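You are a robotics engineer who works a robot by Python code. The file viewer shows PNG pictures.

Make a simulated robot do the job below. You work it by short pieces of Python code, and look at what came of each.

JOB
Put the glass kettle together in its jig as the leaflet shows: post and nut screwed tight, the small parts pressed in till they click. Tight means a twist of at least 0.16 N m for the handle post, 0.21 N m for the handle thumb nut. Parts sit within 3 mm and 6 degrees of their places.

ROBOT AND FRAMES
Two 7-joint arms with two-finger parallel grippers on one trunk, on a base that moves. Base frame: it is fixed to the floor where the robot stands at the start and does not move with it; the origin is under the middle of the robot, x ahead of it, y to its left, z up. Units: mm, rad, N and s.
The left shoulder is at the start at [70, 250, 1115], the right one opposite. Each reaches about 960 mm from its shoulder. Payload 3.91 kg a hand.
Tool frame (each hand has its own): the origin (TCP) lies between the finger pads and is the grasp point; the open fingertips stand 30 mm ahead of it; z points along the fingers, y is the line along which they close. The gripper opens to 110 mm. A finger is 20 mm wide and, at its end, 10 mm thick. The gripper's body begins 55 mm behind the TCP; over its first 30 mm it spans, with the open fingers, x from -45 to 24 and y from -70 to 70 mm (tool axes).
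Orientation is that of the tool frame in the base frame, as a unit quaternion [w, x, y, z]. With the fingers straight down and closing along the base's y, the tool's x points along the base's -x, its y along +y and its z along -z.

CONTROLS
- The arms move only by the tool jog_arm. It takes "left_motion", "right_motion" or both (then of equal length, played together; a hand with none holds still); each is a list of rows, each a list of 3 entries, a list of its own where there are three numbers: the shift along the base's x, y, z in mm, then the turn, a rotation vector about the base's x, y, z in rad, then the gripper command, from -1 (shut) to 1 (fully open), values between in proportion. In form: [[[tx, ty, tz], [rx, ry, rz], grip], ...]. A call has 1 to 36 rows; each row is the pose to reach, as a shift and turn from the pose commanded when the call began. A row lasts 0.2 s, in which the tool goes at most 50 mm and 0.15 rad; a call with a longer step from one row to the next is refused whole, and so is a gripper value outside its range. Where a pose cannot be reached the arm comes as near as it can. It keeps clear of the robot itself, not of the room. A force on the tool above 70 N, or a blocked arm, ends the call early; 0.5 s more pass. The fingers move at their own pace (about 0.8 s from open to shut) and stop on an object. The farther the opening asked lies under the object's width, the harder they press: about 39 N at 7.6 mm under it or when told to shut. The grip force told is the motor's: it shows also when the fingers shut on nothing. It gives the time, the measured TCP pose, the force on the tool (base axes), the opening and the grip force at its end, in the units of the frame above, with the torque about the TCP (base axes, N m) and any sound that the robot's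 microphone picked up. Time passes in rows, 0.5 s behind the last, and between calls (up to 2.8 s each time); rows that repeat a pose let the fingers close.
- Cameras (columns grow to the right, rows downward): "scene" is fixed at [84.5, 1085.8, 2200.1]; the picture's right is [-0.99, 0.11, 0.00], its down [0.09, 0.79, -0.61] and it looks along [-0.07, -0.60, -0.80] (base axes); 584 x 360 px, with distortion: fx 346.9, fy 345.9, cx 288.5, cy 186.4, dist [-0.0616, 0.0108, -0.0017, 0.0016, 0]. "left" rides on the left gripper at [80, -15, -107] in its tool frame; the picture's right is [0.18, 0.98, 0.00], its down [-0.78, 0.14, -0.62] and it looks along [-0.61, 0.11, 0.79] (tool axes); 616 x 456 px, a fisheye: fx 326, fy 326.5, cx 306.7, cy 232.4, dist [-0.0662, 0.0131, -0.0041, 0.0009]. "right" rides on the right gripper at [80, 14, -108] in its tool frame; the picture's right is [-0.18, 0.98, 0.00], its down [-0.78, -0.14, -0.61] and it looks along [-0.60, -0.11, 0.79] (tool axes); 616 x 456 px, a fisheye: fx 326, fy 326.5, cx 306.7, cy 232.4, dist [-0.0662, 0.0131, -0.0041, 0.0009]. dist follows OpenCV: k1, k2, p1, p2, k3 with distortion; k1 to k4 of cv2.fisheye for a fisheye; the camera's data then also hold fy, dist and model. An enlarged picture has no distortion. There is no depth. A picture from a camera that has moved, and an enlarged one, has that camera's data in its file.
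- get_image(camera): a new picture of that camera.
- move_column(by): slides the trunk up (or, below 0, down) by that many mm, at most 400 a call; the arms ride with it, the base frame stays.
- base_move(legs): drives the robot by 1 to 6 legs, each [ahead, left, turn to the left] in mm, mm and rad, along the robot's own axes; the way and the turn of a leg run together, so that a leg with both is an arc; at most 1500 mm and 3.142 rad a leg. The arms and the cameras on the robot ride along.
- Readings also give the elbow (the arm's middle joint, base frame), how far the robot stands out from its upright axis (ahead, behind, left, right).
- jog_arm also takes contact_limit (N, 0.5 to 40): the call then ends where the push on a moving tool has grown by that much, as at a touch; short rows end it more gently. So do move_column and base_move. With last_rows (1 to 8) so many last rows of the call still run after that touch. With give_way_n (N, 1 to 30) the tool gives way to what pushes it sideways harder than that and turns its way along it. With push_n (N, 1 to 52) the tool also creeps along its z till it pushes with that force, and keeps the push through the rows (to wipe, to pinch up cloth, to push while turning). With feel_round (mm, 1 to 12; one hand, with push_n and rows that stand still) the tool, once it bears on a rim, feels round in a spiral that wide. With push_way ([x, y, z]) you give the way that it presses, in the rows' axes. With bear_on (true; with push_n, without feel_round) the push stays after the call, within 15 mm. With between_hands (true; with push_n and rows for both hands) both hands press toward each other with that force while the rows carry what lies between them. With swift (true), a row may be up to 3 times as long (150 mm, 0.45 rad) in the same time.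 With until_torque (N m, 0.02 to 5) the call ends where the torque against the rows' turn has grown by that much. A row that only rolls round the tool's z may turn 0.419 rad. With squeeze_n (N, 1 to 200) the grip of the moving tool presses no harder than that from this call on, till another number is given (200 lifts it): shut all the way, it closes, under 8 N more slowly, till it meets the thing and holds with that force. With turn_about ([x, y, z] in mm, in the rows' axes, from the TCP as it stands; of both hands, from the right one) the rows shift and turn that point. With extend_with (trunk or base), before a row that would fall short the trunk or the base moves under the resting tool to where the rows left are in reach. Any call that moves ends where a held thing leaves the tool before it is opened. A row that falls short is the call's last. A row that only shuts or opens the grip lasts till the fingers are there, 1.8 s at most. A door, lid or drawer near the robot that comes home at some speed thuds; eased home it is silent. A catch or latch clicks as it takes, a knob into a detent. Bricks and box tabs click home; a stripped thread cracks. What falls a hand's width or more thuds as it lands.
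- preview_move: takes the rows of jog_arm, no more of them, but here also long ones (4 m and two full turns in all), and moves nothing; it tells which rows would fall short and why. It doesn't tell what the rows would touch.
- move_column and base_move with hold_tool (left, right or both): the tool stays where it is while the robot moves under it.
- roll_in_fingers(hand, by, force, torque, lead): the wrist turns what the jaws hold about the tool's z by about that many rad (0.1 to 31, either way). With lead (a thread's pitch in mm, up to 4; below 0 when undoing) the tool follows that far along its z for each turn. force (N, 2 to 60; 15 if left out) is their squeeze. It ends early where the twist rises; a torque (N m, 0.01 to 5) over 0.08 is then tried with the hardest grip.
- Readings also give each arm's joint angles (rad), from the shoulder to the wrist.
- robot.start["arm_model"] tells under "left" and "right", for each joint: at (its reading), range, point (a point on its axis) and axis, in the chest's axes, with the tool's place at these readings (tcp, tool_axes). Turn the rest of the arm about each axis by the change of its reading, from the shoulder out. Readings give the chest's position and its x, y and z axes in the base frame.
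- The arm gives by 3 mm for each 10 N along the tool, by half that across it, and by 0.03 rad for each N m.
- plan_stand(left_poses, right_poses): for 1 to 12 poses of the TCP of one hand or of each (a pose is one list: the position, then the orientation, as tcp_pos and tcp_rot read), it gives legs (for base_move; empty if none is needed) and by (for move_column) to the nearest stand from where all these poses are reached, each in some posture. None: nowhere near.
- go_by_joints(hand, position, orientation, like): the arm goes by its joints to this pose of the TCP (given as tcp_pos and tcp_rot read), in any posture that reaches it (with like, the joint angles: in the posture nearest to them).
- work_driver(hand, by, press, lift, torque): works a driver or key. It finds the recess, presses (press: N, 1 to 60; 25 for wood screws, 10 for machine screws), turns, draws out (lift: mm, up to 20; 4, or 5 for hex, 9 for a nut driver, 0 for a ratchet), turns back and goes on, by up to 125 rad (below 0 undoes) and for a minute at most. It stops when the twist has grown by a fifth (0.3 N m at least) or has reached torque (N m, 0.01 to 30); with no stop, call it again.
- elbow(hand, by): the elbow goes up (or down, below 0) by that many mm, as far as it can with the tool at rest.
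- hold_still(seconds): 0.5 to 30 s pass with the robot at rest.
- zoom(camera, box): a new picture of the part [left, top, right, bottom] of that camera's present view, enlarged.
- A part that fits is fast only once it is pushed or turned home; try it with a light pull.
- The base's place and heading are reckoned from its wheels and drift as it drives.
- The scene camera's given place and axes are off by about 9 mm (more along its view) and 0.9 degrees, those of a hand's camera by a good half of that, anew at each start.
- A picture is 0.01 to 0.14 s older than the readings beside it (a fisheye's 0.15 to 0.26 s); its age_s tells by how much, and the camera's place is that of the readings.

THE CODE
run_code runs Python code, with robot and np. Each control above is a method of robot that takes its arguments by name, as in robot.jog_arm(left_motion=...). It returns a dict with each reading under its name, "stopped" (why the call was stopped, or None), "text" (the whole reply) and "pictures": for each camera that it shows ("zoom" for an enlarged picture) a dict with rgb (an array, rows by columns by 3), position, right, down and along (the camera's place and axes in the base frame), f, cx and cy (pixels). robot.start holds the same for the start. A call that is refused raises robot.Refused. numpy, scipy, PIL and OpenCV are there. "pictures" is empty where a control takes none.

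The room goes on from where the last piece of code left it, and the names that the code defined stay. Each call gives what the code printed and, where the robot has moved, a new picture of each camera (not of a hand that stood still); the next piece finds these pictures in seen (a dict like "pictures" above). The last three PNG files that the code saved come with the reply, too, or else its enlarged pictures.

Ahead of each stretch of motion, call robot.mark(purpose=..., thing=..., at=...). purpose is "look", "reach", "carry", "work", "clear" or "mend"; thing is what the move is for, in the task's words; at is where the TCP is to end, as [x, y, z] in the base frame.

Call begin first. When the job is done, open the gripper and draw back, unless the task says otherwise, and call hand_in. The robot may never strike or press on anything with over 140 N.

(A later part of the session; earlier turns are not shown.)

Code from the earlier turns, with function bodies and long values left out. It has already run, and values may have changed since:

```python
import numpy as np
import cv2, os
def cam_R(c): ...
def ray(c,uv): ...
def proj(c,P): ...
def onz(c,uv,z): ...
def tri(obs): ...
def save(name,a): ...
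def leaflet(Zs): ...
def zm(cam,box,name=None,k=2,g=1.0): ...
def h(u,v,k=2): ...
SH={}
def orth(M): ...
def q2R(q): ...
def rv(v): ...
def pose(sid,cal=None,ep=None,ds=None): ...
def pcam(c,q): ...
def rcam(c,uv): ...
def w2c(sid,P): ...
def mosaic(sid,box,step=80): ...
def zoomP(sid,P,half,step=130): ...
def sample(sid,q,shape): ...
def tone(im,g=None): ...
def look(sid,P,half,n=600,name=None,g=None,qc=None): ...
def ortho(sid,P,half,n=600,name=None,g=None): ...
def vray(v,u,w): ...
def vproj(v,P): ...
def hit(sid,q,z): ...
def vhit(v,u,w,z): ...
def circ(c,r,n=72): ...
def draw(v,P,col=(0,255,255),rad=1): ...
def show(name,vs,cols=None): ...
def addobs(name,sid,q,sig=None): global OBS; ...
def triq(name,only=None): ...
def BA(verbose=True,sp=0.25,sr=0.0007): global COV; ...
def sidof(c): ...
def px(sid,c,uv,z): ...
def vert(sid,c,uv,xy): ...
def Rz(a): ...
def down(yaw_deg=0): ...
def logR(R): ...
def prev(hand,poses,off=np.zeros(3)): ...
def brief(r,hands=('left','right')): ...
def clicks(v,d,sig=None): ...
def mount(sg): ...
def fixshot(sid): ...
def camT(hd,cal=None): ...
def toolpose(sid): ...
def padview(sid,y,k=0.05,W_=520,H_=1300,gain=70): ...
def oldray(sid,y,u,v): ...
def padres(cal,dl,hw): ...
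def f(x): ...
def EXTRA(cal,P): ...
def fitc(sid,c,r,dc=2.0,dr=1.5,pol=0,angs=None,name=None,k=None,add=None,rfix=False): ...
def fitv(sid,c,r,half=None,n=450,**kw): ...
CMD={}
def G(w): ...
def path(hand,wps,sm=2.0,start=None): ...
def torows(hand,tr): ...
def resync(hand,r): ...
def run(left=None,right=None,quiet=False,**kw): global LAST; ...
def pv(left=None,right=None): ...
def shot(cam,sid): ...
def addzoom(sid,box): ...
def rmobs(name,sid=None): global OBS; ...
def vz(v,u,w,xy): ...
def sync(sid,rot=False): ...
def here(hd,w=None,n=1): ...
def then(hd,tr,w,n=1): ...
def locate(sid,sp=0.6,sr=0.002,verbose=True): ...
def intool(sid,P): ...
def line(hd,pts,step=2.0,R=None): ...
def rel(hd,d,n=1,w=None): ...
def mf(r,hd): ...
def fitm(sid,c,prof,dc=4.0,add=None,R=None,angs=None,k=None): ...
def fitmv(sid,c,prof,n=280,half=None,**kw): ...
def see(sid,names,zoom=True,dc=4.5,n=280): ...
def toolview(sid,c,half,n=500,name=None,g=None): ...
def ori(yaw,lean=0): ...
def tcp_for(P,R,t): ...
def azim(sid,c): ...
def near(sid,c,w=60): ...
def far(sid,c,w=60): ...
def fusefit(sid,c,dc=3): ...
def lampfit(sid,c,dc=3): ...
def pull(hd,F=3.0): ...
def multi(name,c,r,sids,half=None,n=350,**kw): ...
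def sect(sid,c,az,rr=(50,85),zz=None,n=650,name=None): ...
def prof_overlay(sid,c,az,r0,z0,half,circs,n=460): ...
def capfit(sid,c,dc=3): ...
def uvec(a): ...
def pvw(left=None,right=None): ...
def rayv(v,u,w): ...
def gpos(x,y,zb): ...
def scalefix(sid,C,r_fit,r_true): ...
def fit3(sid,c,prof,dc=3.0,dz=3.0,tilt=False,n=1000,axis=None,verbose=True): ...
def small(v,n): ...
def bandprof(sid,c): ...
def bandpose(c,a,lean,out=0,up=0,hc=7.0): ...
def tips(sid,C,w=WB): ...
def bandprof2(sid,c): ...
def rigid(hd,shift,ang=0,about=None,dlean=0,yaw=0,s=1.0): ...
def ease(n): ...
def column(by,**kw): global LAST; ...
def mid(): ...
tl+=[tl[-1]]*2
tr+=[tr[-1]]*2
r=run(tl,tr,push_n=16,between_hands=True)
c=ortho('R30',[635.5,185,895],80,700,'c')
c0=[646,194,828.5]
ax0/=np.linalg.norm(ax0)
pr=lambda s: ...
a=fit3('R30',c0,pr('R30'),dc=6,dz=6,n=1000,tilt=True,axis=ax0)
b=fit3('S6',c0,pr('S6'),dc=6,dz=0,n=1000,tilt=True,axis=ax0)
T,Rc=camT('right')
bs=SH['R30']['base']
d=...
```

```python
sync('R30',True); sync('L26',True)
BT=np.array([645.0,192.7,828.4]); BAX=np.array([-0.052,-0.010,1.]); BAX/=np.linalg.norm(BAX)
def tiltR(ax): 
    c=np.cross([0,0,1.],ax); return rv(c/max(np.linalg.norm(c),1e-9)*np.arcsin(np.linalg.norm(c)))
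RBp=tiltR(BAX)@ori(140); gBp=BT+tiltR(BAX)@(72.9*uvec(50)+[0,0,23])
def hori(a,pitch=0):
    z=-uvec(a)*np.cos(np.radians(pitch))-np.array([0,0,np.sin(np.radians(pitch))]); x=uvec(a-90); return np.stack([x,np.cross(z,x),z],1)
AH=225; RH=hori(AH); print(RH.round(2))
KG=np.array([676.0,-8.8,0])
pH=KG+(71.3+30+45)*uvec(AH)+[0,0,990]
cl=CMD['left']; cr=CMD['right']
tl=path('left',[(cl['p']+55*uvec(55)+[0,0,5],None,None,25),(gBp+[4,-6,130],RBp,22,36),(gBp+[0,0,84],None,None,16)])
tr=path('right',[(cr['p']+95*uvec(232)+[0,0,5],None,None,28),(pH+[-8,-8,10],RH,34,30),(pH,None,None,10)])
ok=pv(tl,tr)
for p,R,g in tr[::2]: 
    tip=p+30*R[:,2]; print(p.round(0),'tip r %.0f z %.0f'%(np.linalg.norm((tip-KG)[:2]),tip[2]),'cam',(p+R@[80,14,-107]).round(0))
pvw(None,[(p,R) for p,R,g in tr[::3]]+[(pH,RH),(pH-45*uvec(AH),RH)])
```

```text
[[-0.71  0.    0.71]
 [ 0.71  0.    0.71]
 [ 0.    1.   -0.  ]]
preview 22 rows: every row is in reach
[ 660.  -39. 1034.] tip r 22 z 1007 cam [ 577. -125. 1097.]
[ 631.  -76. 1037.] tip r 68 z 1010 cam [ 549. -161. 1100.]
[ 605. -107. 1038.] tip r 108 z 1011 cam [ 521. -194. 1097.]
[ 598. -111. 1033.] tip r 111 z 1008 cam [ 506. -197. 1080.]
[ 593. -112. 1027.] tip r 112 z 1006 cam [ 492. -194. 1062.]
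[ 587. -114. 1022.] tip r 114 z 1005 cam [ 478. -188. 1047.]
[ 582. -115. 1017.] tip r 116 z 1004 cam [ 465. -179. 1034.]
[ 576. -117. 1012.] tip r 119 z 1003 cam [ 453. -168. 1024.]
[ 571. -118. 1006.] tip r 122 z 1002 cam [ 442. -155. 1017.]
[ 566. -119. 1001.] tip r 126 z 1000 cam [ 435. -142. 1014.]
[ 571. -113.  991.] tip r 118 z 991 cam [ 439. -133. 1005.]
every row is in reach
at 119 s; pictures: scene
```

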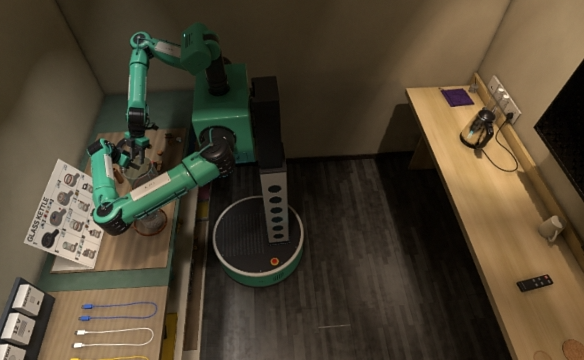

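```python
robot.mark(purpose='mend',thing='copper band that slipped: pick it up again by its wall',at=gBp.round(0).tolist())
r=run(tl,tr); print(r['right_joint angles'],r['right_elbow'])
shot('left','L27'); shot('right','R31')
```

```text
left rows 22 meas-cmd [ 0.  -0.4 -0.2] [-0.0006  0.0017 -0.0004]
right rows 22 meas-cmd [0.4 1.4 1.7] [-0.0029 -0.0034  0.0005]
t=124.8 stopped=None
 left p=[690.6 247.9 938.2] F=[-0.3  0.4 -1.4] M=[-0.02  0.    0.  ] w=22.5 gf=0.1
 right p=[ 573.  -110.8  991.7] F=[-0.4 -0.4 -0.3] M=[ 0.02 -0.05  0.01] w=33.9 gf=0.2
  >> left joints allow a turn about the tool's z of: [3.491, -2.618] | right joints allow a turn about the tool's z of: [5.76, -1.571]
[-0.297, 0.703, -0.51, 2.297, -2.735, 0.066, -1.573] [171.0, -502.5, 986.4]
at 125 s; pictures: scene, right, left
```

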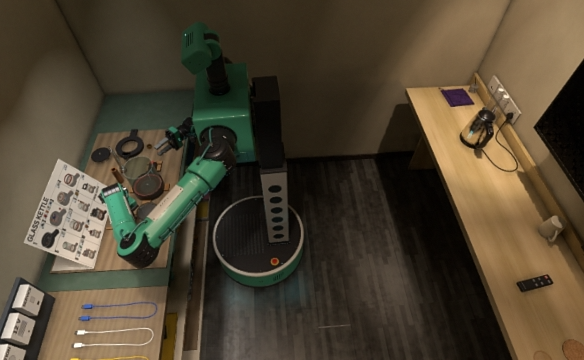

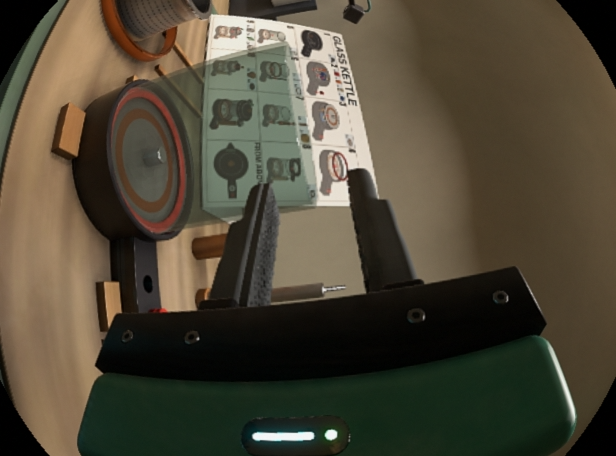

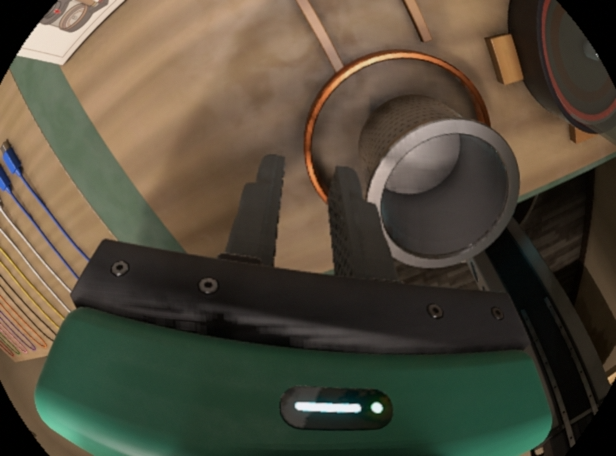

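```python
mosaic('L27',[295,40,530,275],80)
pr=lambda s,c:[(74.8,0,0),(71.7,0,0),(70.5,-1.2,0),(76,-1.2,0)]
a=fit3('L27',BT,pr('L27',BT),dc=4,dz=5,n=1200,tilt=True,axis=BAX)
b=fit3('L27',[636,186,895.5],[(50.3,0,0),(42.3,0,0)],dc=4,dz=5,n=1000,tilt=True)
show('a',[small(a,700),small(b,700)])
BT2,BAX2=a['C'],a['ax']/np.linalg.norm(a['ax']); BK=b['C']
RBp=tiltR(BAX2)@ori(140); gBp=BT2+tiltR(BAX2)@(72.9*uvec(50)+[0,0,23]); print(gBp,toolpose('L27')[0])
for zt,th in((30,10),(5,17),(-45,20)):
    P=gBp+RBp@np.array([0,11+th,zt]); print(zt,'gap to flange',np.linalg.norm((P-BK)[:2])-50.3,'z',P[2])
print((gBp+RBp@np.array([0,57,-55])))
```

```text
L27 C [644.25 192.95 827.25] d [-0.75  0.25 -1.15] axis [-0.0507 -0.0132  0.9986] score 0.342
L27 C [636.3  185.31 896.27] d [ 0.3  -0.69  0.77] axis [-0.0093 -0.0027  1.    ] score 0.429
[689.86338836 248.46993936 853.32687414] [690.59810288 248.27285195 938.25784266]
30 gap to flange 12.826952972925909 z 822.4714880803958
5 gap to flange 4.7546308330416025 z 847.1382438569728
-45 gap to flange -0.3722973397111744 z 896.9414176693952
[650.49570003 204.09750357 905.81755958]
at 125 s; pictures: a.png
```

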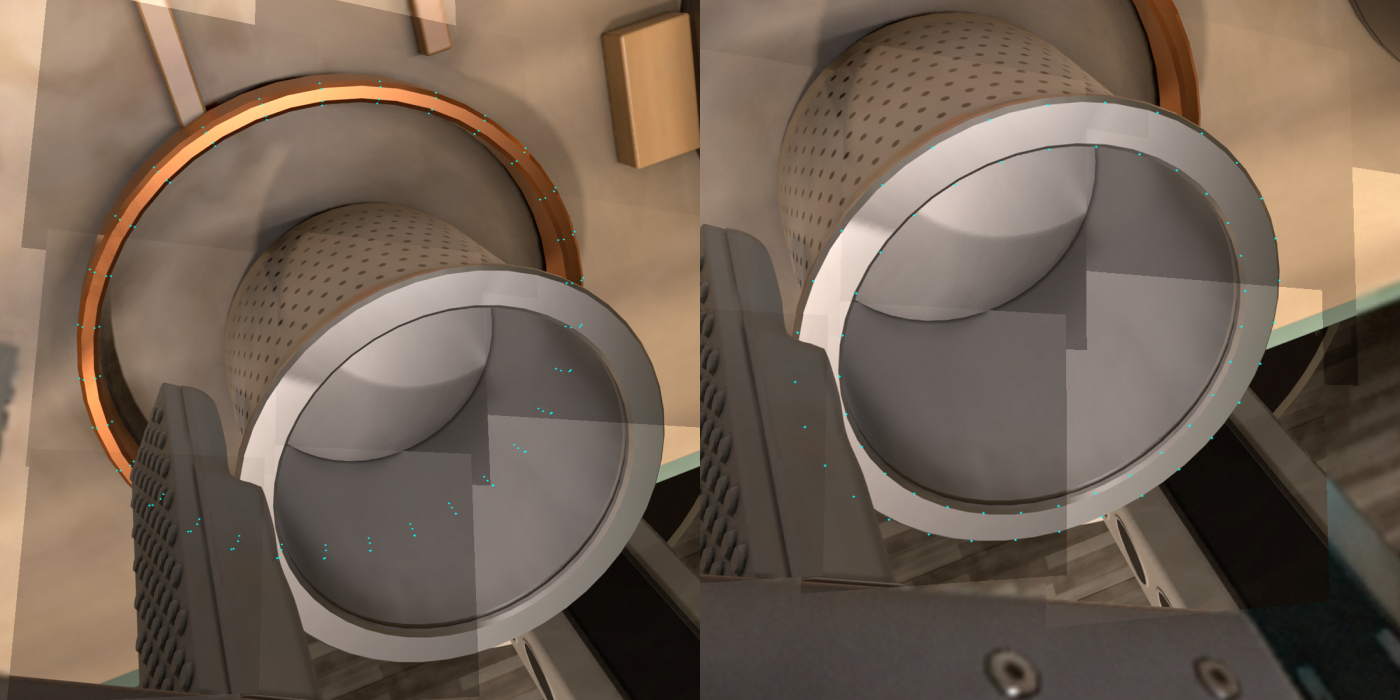

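```python
mosaic('L27',[215,145,290,270],70); mosaic('L27',[325,160,400,285],70)
def sideview(sid,x=10,k=0.12,W_=700,H_=850):
    T,Rc=camT(SH[sid]['cam']); gx,gy=np.meshgrid(np.arange(W_)-W_/2,np.arange(H_))
    P=np.stack([np.full(gx.shape,x),gx*k,36-gy*k],-1).reshape(-1,3); im=tone(sample(sid,(P-T)@Rc,gx.shape),2.5)
    for y in range(-40,41,10): cv2.line(im,(int(W_/2+y/k),0),(int(W_/2+y/k),H_),(0,255,255),1)
    for z in range(-60,31,10): cv2.line(im,(0,int((36-z)/k)),(12,int((36-z)/k)),(255,255,0),1)
    return im
show('a',[sideview('L27')])
```

```text
at 125 s; pictures: a.png
```

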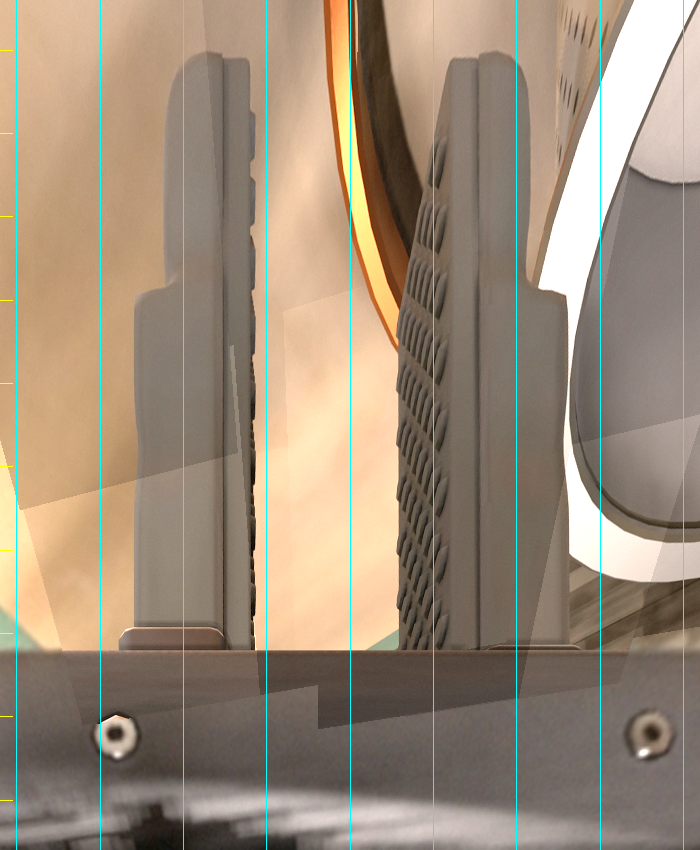

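```python
sync('L27')
tl=path('left',[(gBp+[0,0,50],RBp,18,16),(gBp+[0,0,-0.8],None,None,14)])
r=run(left=tl,contact_limit=4)
shot('left','L28'); mosaic('L28',[290,50,560,280],90)
a=fit3('L28',BT2,pr('L28',BT2),dc=4,dz=5,n=1200,tilt=True,axis=BAX2)
p,R=toolpose('L28'); print('band in tool',intool('L28',a['C']).round(2),(R.T@a['ax']).round(4))
show('a',[small(a,900)])
```

```text
left rows 8 meas-cmd [1.1 1.8 0.6] [-0.0074  0.0082  0.002 ]
t=128.8 stopped=None
 left p=[691.  250.3 853.1] F=[-0.8 -0.1  0.8] M=[ 0.03 -0.01 -0.01] w=18.9 gf=0.0
  >> left joints allow a turn about the tool's z of: [3.491, -2.618]
L28 C [644.8  192.94 827.54] d [ 0.55 -0.01  0.29] axis [-0.0498 -0.0146  0.9987] score 0.303
band in tool [ 1.18 74.3  23.15] [ 0.0008  0.0115 -0.9999]
at 129 s; pictures: scene, left, a.png
```

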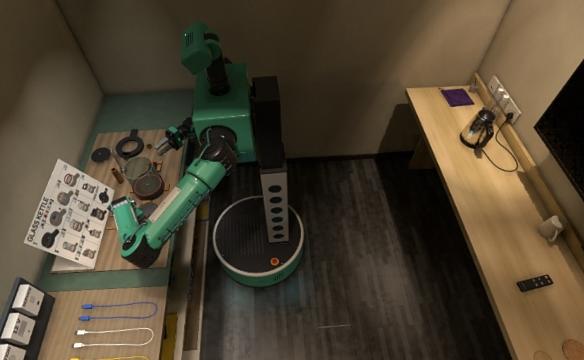

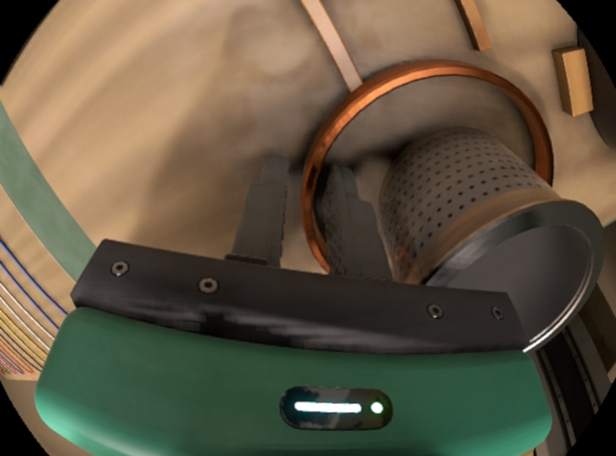

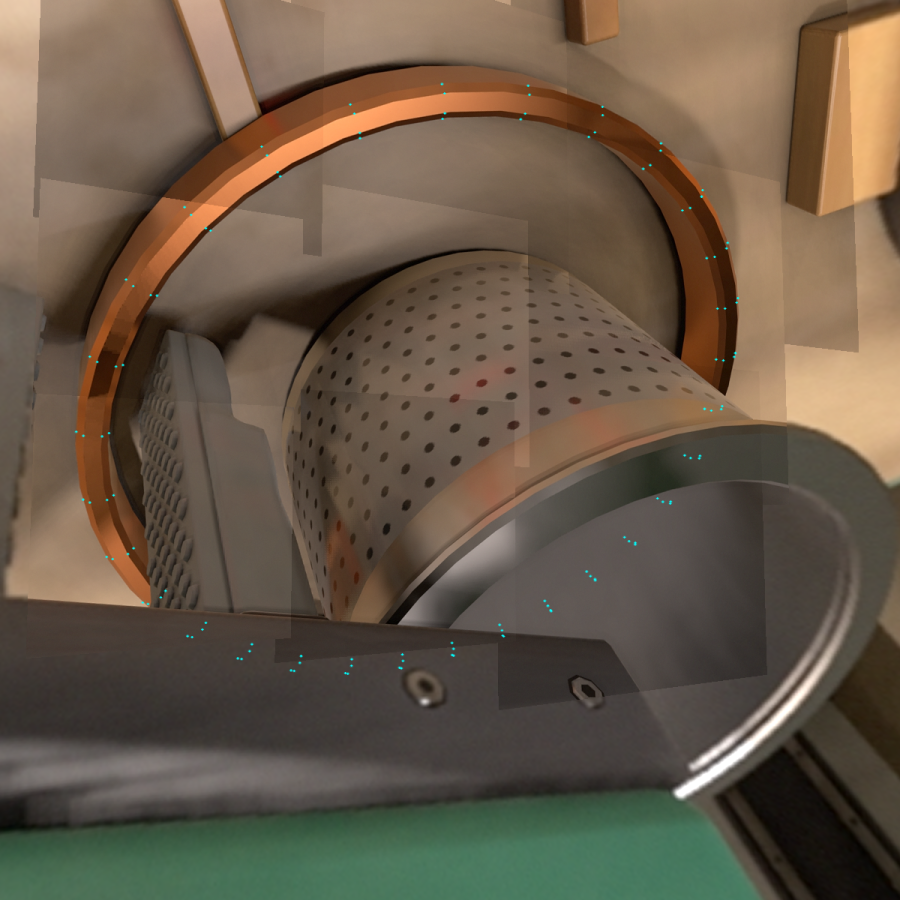

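```python
sync('L28')
r=run(left=rel('left',-1.3*uvec(50),2,0))
assert 3<r['left_grip_width']<8
HBD=np.array([1.0,72.9,22.3]); RL_=ori(140)
def bpos(x,y,ztop): return tcp_for([x,y,ztop],RL_,HBD)
robot.mark(purpose='mend',thing='copper band: carry it over the glass by its wall',at=bpos(676,-8.5,1008).round(0).tolist())
tl=path('left',[(bpos(642,190,850),RL_,None,10),(bpos(641,189,925),None,None,22),(bpos(660,130,1020),None,None,36),(bpos(676,-8.3,1022),None,None,36),(bpos(676,-8.3,1008),None,None,10)])
if pv(tl):
    r=run(left=tl); shot('left','L29'); shot('right','R32'); shot('scene','S7')
```

```text
left rows 2 meas-cmd [-0.2 -1.  -2.1] [-0.0049  0.0094  0.0039]
t=129.3 stopped=None
 left p=[689.6 248.5 850.9] F=[-1.   0.2  0.4] M=[0.07 0.   0.  ] w=3.2 gf=39.0
  >> left joints allow a turn about the tool's z of: [3.491, -2.618]
preview 16 rows: every row is in reach
left rows 16 meas-cmd [ 0.2 -1.3 -1.1] [-0.0031  0.0032  0.0002]
t=133.4 stopped=None
 left p=[ 722.3   46.9 1029.2] F=[ 0.4  0.6 -0.5] M=[ 0.04 -0.09  0.  ] w=3.2 gf=39.2
  >> left joints allow a turn about the tool's z of: [3.491, -2.269]
at 133 s; pictures: scene, left
```

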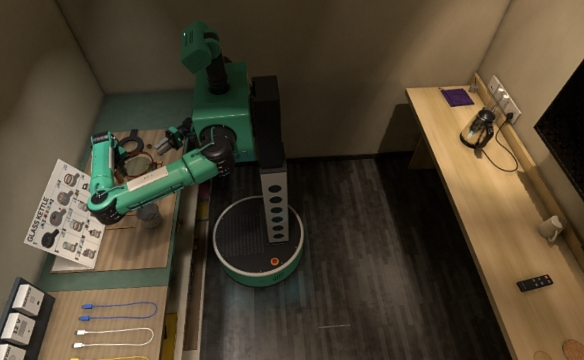

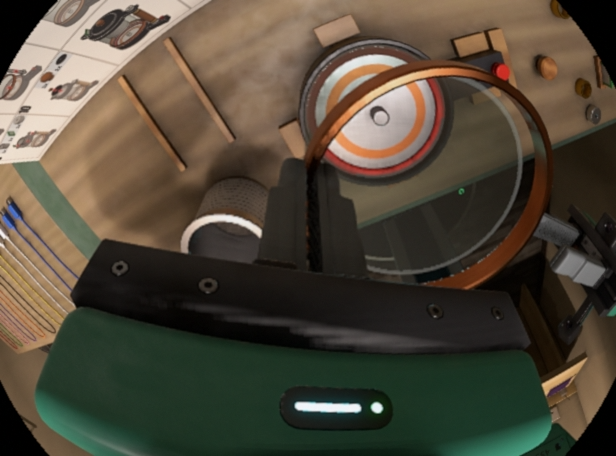

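```python
mosaic('L29',[295,50,565,295],80); mosaic('L29',[530,195,616,300],100); mosaic('R32',[230,20,390,260],80)
p,R=toolpose('L29'); c0=p+R@HBD
def bandprof3(s,c): return [(74.8,0,0),(71.7,0,0),(76,-1.2,0),(70.5,-1.2,0,far(s,c,110)),(70.5,-14.8,0,far(s,c,70))]
a=fit3('L29',c0,bandprof3('L29',c0),dc=3,dz=4,n=1200,tilt=True)
b=fit3('L29',[676,-8,984.8],[(69.15,0,0),(65.5,0,0)],dc=3,dz=4,n=1200)
print('band in tool',intool('L29',a['C']),'glass-band',(b['C']-a['C']).round(2))
c=look('R32',[676,-9,990],95,1000,'c')
show('a',[small(a,700),small(b,700)]); show('b',[c])
```

```text
L29 C [ 675.41   -9.77 1007.88] d [-0.53  0.31 -0.04] axis [-0.004   0.0037  1.    ] score 0.377
L29 C [677.43  -6.78 984.5 ] d [ 1.43  1.22 -0.3 ] axis  score 0.369
band in tool [ 0.39179965 72.99855391 22.33868141] glass-band [  2.02   2.99 -23.38]
at 133 s; pictures: a.png, b.png
```

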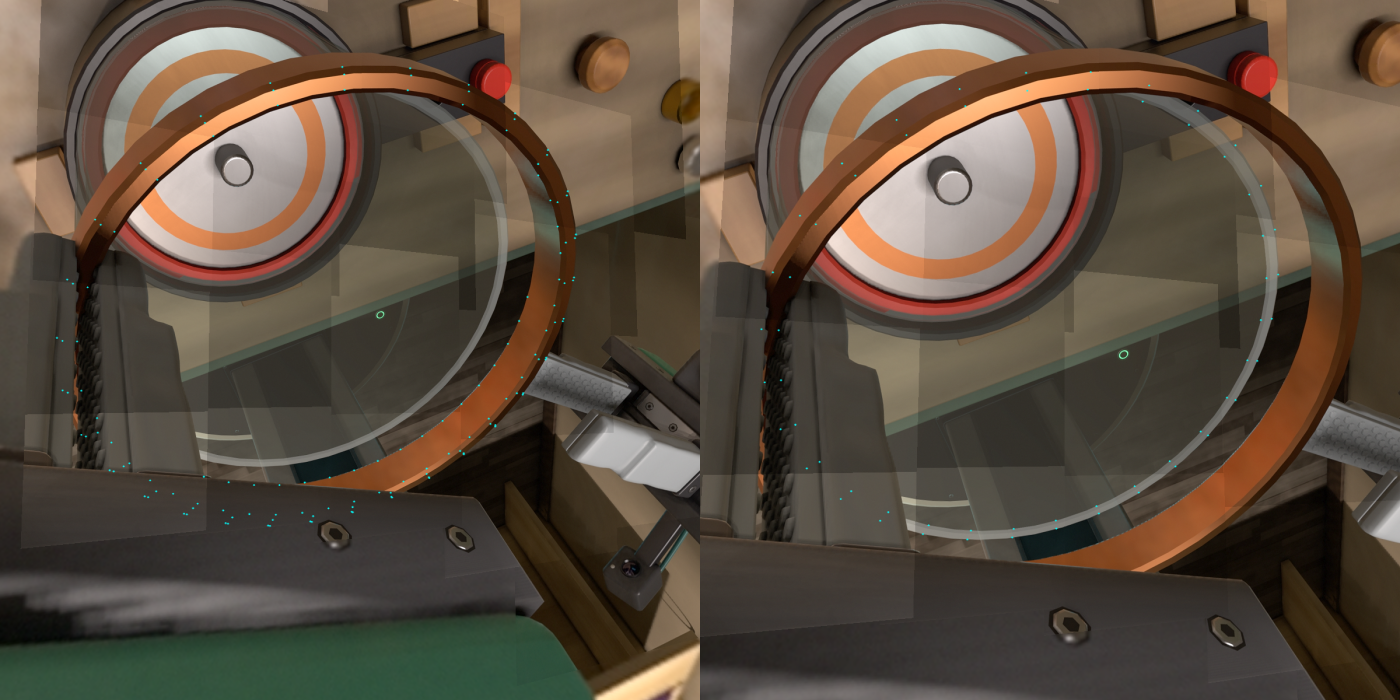

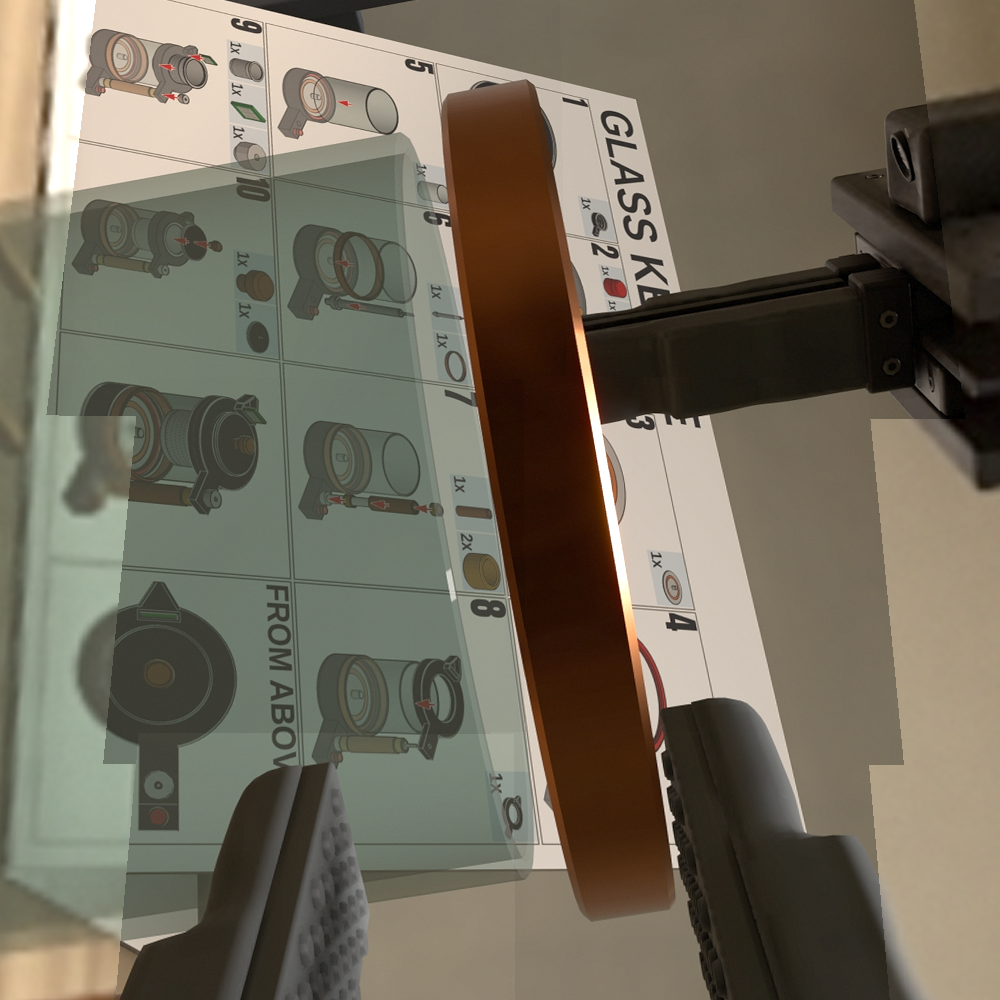

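```python
BC3,GC3=a['C'],b['C']
c=fit3('R32',BC3,[(76,-1.2,0,near('R32',BC3,80)),(76,-14.8,0,near('R32',BC3,80)),(74.8,0,0,near('R32',BC3,80))],dc=6,dz=8,n=1200)
off=c['C']-BC3
v=look('R32',[676,-9,990],95,1400,'c')
for r_,z_ in((76,-1.2),(76,-14.8)): draw(v,circ(c['C']+[0,0,z_],r_,120))
for z_ in(0,-10,-20,-30): draw(v,circ(GC3+off+[0,0,z_],69.15,120),(255,255,0))
save('b.png',np.hstack([v['im'][80:380,450:900],v['im'][1050:1350,600:1050]]).repeat(1,0))
im=cv2.resize(np.hstack([v['im'][80:380,450:800],v['im'][1050:1350,620:970]]),None,fx=2,fy=2,interpolation=cv2.INTER_CUBIC); save('b.png',im)
```

```text
R32 C [ 676.48  -10.98 1008.95] d [ 1.07 -1.21  1.07] axis  score 0.427
at 133 s; pictures: b.png
```

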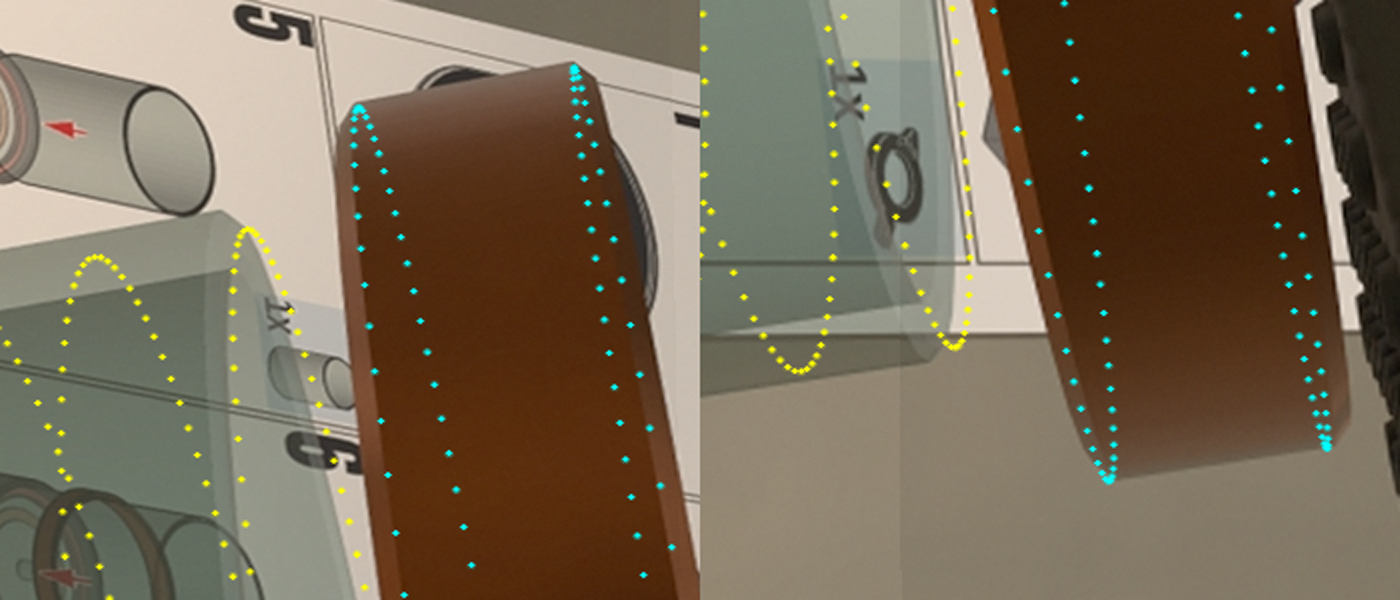

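```python
RGL=69.75
sync('L29'); p=CMD['left']['p']; t=p+[1.2,3.1,0]; z0=p[2]
r=run(left=line('left',[t-[0,0,3],t-[0,0,14.7]],2.0),contact_limit=2.5)
shot('left','L30'); shot('right','R33')
mosaic('L30',[295,50,565,295],95); mosaic('R33',[230,20,390,260],80)
p,R=toolpose('L30'); c0=p+R@np.array([0.4,73,22.3])
a=fit3('L30',c0,bandprof3('L30',c0),dc=3,dz=4,n=1200,tilt=True); print(intool('L30',a['C']))
c=fit3('R33',a['C'],[(76,-1.2,0,near('R33',BC3,80)),(76,-14.8,0,near('R33',BC3,80)),(74.8,0,0,near('R33',BC3,80))],dc=6,dz=8,n=1200,tilt=True)
print('band in right tool',intool('R33',c['C']))
show('a',[small(a,700),small(c,700)])
```

```text
left rows 9 meas-cmd [-0.5 -0.9 -0.9] [-0.0132  0.0048  0.004 ]
t=135.7 stopped=None
 left p=[ 722.7   48.8 1014.1] F=[-0.1 -2.3  1.2] M=[-0.2   0.01  0.07] w=3.2 gf=39.1
  >> left joints allow a turn about the tool's z of: [3.491, -2.443]
L30 C [677.49  -6.66 996.53] d [0.74 0.67 3.13] axis [0.0035 0.0157 1.    ] score 0.336
[ 0.55355189 72.05476395 19.15713301]
R33 C [675.12  -0.88 998.58] d [-2.37  5.78  2.05] axis [-0.0063  0.0134  1.    ] score 0.360
band in right tool [  4.51669392   7.4506831  151.16898464]
at 136 s; pictures: scene, left, a.png
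```

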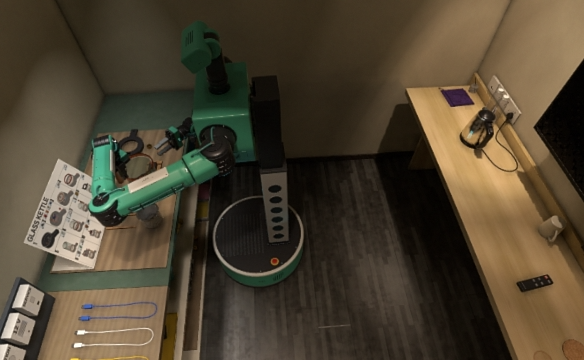

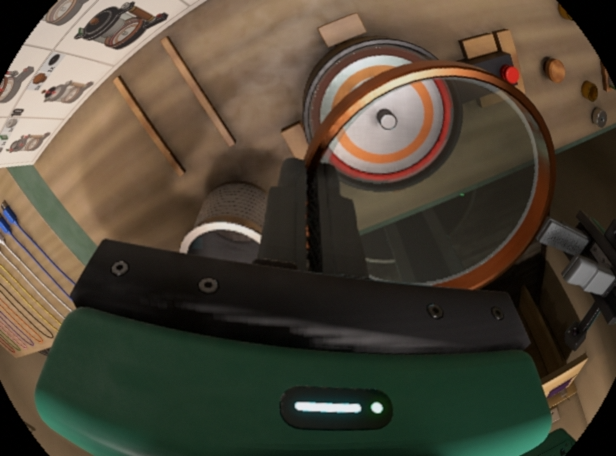

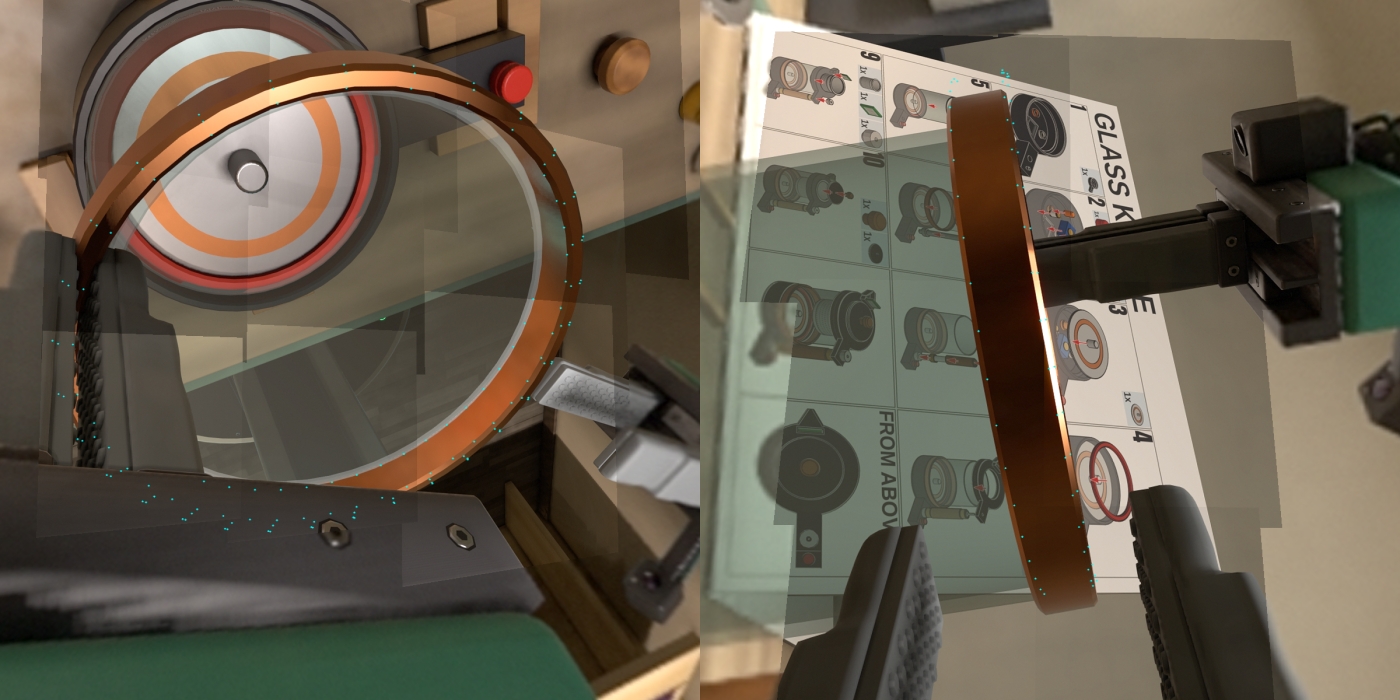

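```python
c0=np.array([678,-7.5,996])
c=fit3('R33',c0,[(76,-1.2,0,near('R33',BC3,88)),(76,-14.8,0,near('R33',BC3,88)),(74.8,-16,0,near('R33',BC3,80))],dc=5,dz=8,n=1200,tilt=True)
print('band in right tool',intool('R33',c['C']))
g=fit3('L30',[676.6,-6.7,983.2],[(69.75,0,0,far('L30',c0,80)),(66,0,0),(66.8,0.8,0)],dc=3,dz=4,n=1200,tilt=True)
a=fit3('L30',a['C'],bandprof3('L30',c0),dc=2,dz=3,n=1200,tilt=True,axis=a['ax']/np.linalg.norm(a['ax']))
print('band-glass',a['C']-g['C'])
show('a',[small(g,700),small(c,700)])
vs=[look('L30',g['C']+70*uvec(az),14,460) for az in(200,270,340)]+[look('R33',c['C']+72*uvec(az)-[0,0,12],18,460) for az in(135,210,280)]
show('b',vs,3)
```

```text
R33 C [675.91  -2.91 998.61] d [-2.09  4.59  2.61] axis [-0.0078  0.0155  1.    ] score 0.353
band in right tool [  2.52244913   7.47934863 150.28399208]
L30 C [678.46  -8.04 983.25] d [ 1.86 -1.34  0.05] axis [0.0019 0.0087 1.    ] score 0.338
L30 C [677.12  -7.07 995.56] d [-0.37 -0.41 -0.98] axis [0.0089 0.0225 0.9997] score 0.365
band-glass [-1.33863835  0.9670834  12.30804057]
at 136 s; pictures: a.png, b.png
```

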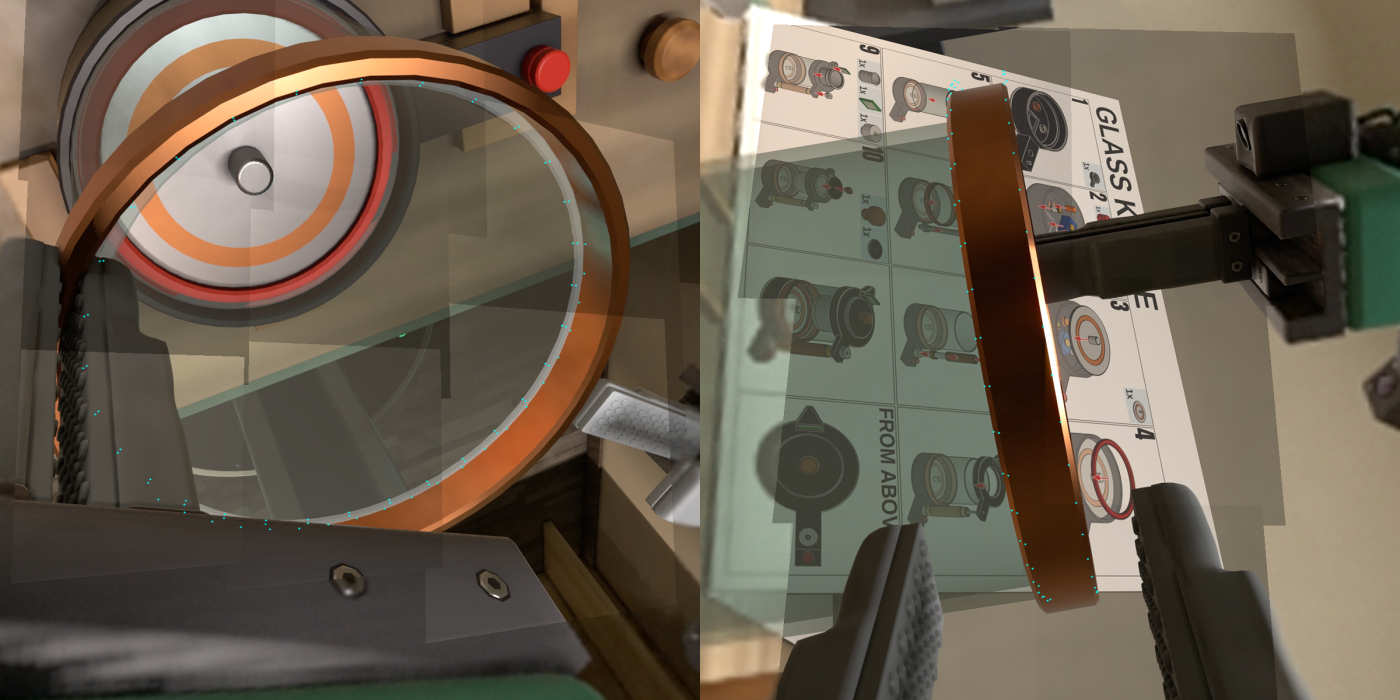

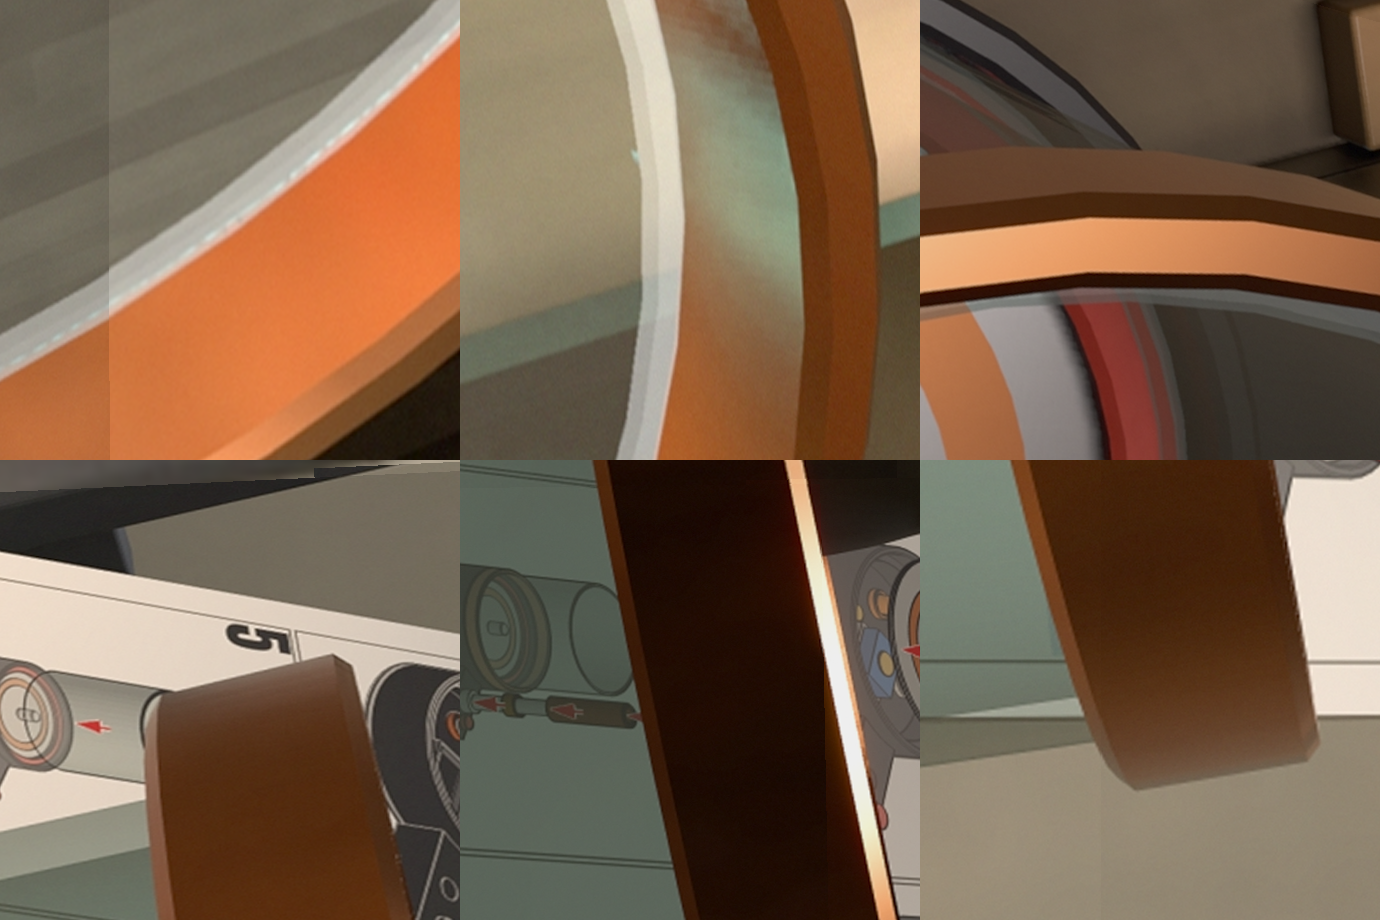

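```python
def side(sid,P,azv,hw,hh,k=0.1):
    "view on the upright plane through P that faces azimuth azv; columns go to the viewer's right"
    W_,H_=int(2*hw/k),int(2*hh/k); gx,gy=np.meshgrid(np.arange(W_)-W_/2,np.arange(H_)-H_/2)
    Q=np.array(P,float)+gx[...,None]*k*uvec(azv-90)-gy[...,None]*k*np.array([0,0,1.])
    return tone(sample(sid,w2c(sid,Q.reshape(-1,3)),gx.shape))
SH['R33']['p']=SH['R32']['p'].copy(); SH['R33']['R']=SH['R32']['R'].copy()
azv=azim('R32',[676,-8,0])+180; print(azv,np.linalg.norm(pose('R32')[0][:2]-[676,-8]),pose('R32')[0])
ims=[side(s,[676,-8,990],azv,91,26,0.13) for s in('R32','R33')]
save('a.png',np.vstack(ims))
```

```text
27.43158026019276 262.37656696963137 [ 443.12463505 -128.87401414 1003.5557169 ]
at 136 s; pictures: a.png
```

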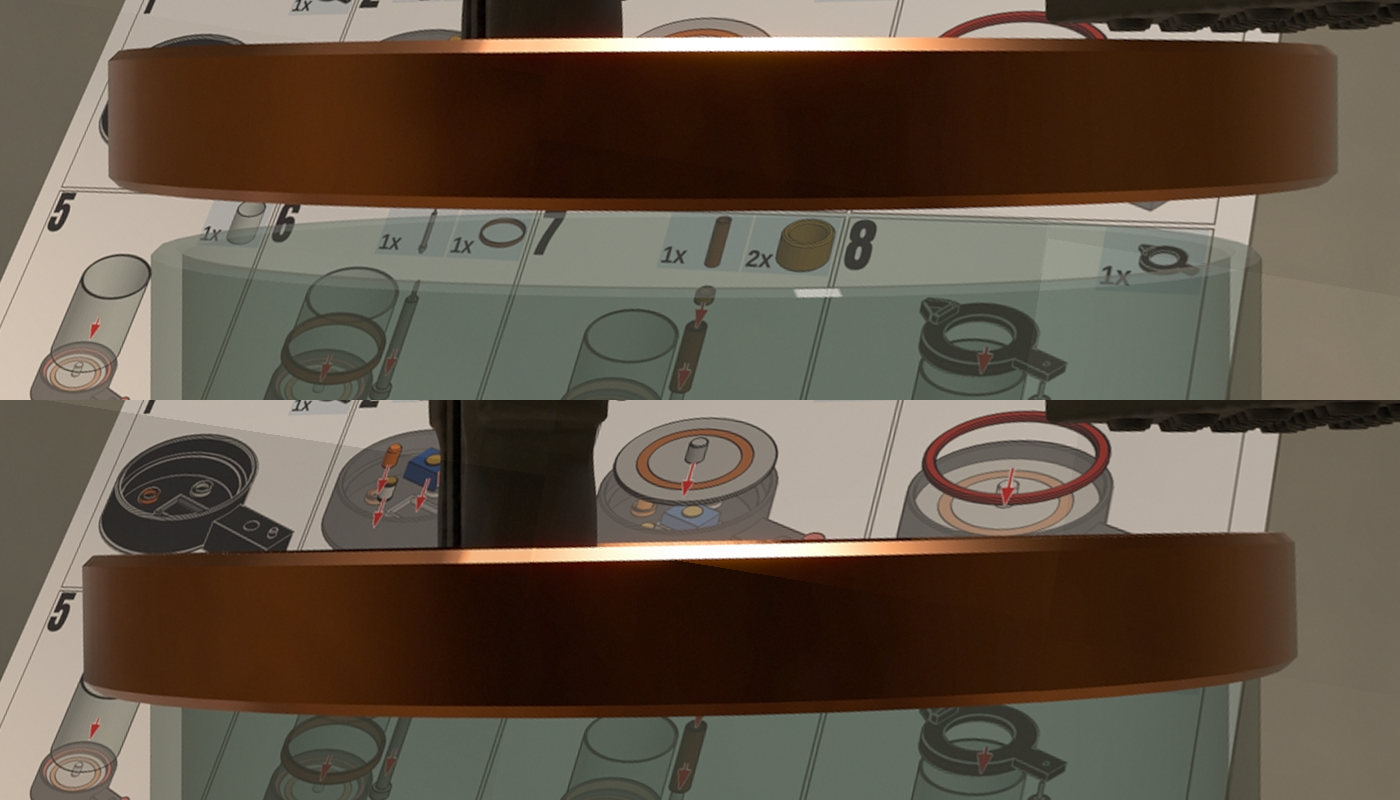

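```python
p=CMD['left']['p']
r=run(left=line('left',[p+1.8*uvec(297)],0.9)+rel('left',1.8*uvec(297),2)); print(mf(r,'left'))
shot('left','L31'); shot('right','R34'); SH['R34']['p']=SH['R32']['p'].copy(); SH['R34']['R']=SH['R32']['R'].copy()
mosaic('L31',[295,50,565,295],95); mosaic('R34',[230,20,390,260],80)
a=fit3('L31',a['C']-[0,1,1],bandprof3('L31',c0),dc=3,dz=4,n=1200,tilt=True); print(intool('L31',a['C']))
g=fit3('L31',g['C'],[(69.75,0,0,far('L31',c0,80)),(66,0,0),(66.8,0.8,0)],dc=3,dz=4,n=1200); print('band-glass',a['C']-g['C'])
save('a.png',np.vstack([side(s,[676,-8,990],azv,91,26,0.13) for s in('R33','R34')]))
```

```text
left rows 5 meas-cmd [0.2 0.6 1. ] [-0.0024  0.0051  0.0002]
t=136.8 stopped=None
 left p=[ 724.2   48.7 1016. ] F=[-0.5 -0.2 -0.9] M=[ 0.05 -0.05  0.02] w=3.2 gf=39.2
  >> left joints allow a turn about the tool's z of: [3.491, -2.443]
[-0.41, 0.46, -0.95]
L31 C [678.03  -7.28 994.45] d [ 0.91  0.79 -0.1 ] axis [-0.0038  0.0061  1.    ] score 0.352
[ 0.41126799 72.68589397 21.42087634]
L31 C [680.69  -6.93 987.18] d [2.24 1.11 3.93] axis  score 0.300
band-glass [-2.66138312 -0.34935464  7.27703069]
at 137 s; pictures: scene, a.png
```

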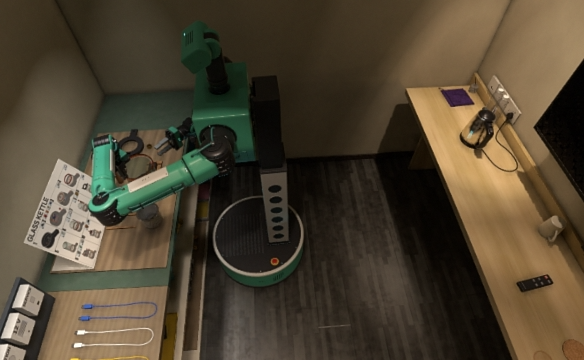

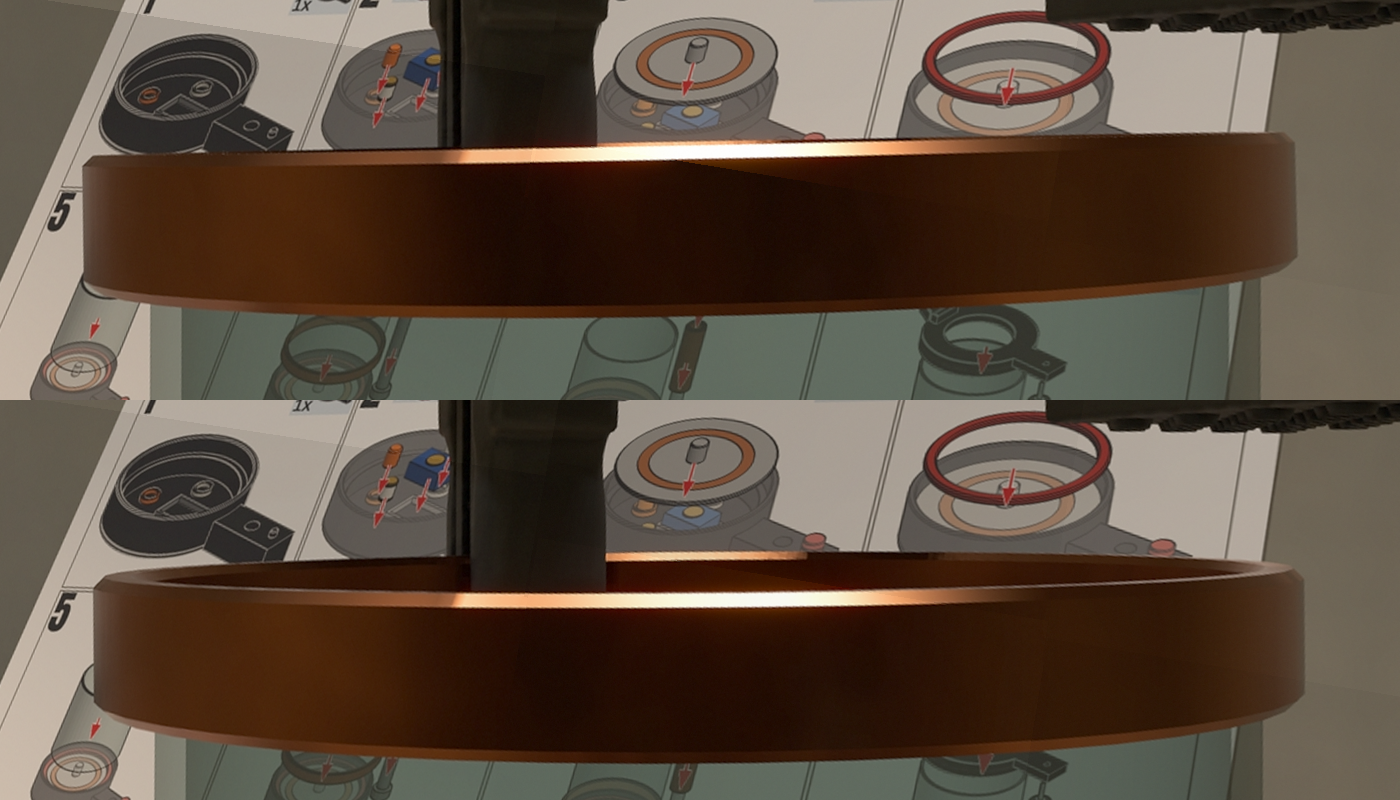

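```python
c0=np.array([678.0,-6.8,995.5])
c=fit3('R34',c0,[(76,-1.2,0,near('R34',c0,88)),(76,-14.8,0,near('R34',c0,88)),(74.8,-16,0,near('R34',c0,70)),(74.8,0,0)],dc=2,dz=1.5,n=1400,tilt=True,axis=np.array([-0.004,0.008,1.])/1.00004)
p,R=toolpose('R34'); print('band in right tool',intool('R34',c['C']).round(2),'axis in tool',(R.T@c['ax']).round(4),p,logR(R@RH.T).round(4))
save('a.png',np.ascontiguousarray(np.rot90(c['im']))[450:950])
```

```text
R34 C [678.45  -6.52 994.19] d [ 0.45  0.28 -1.31] axis [-0.0016  0.0075  1.    ] score 0.509
band in right tool [ -1.93   2.96 149.41] axis in tool [0.0047 1.     0.005 ] [ 571.78613539 -111.1492773   991.10763885] [-0.0006 -0.0017  0.0033]
at 137 s; pictures: a.png
```

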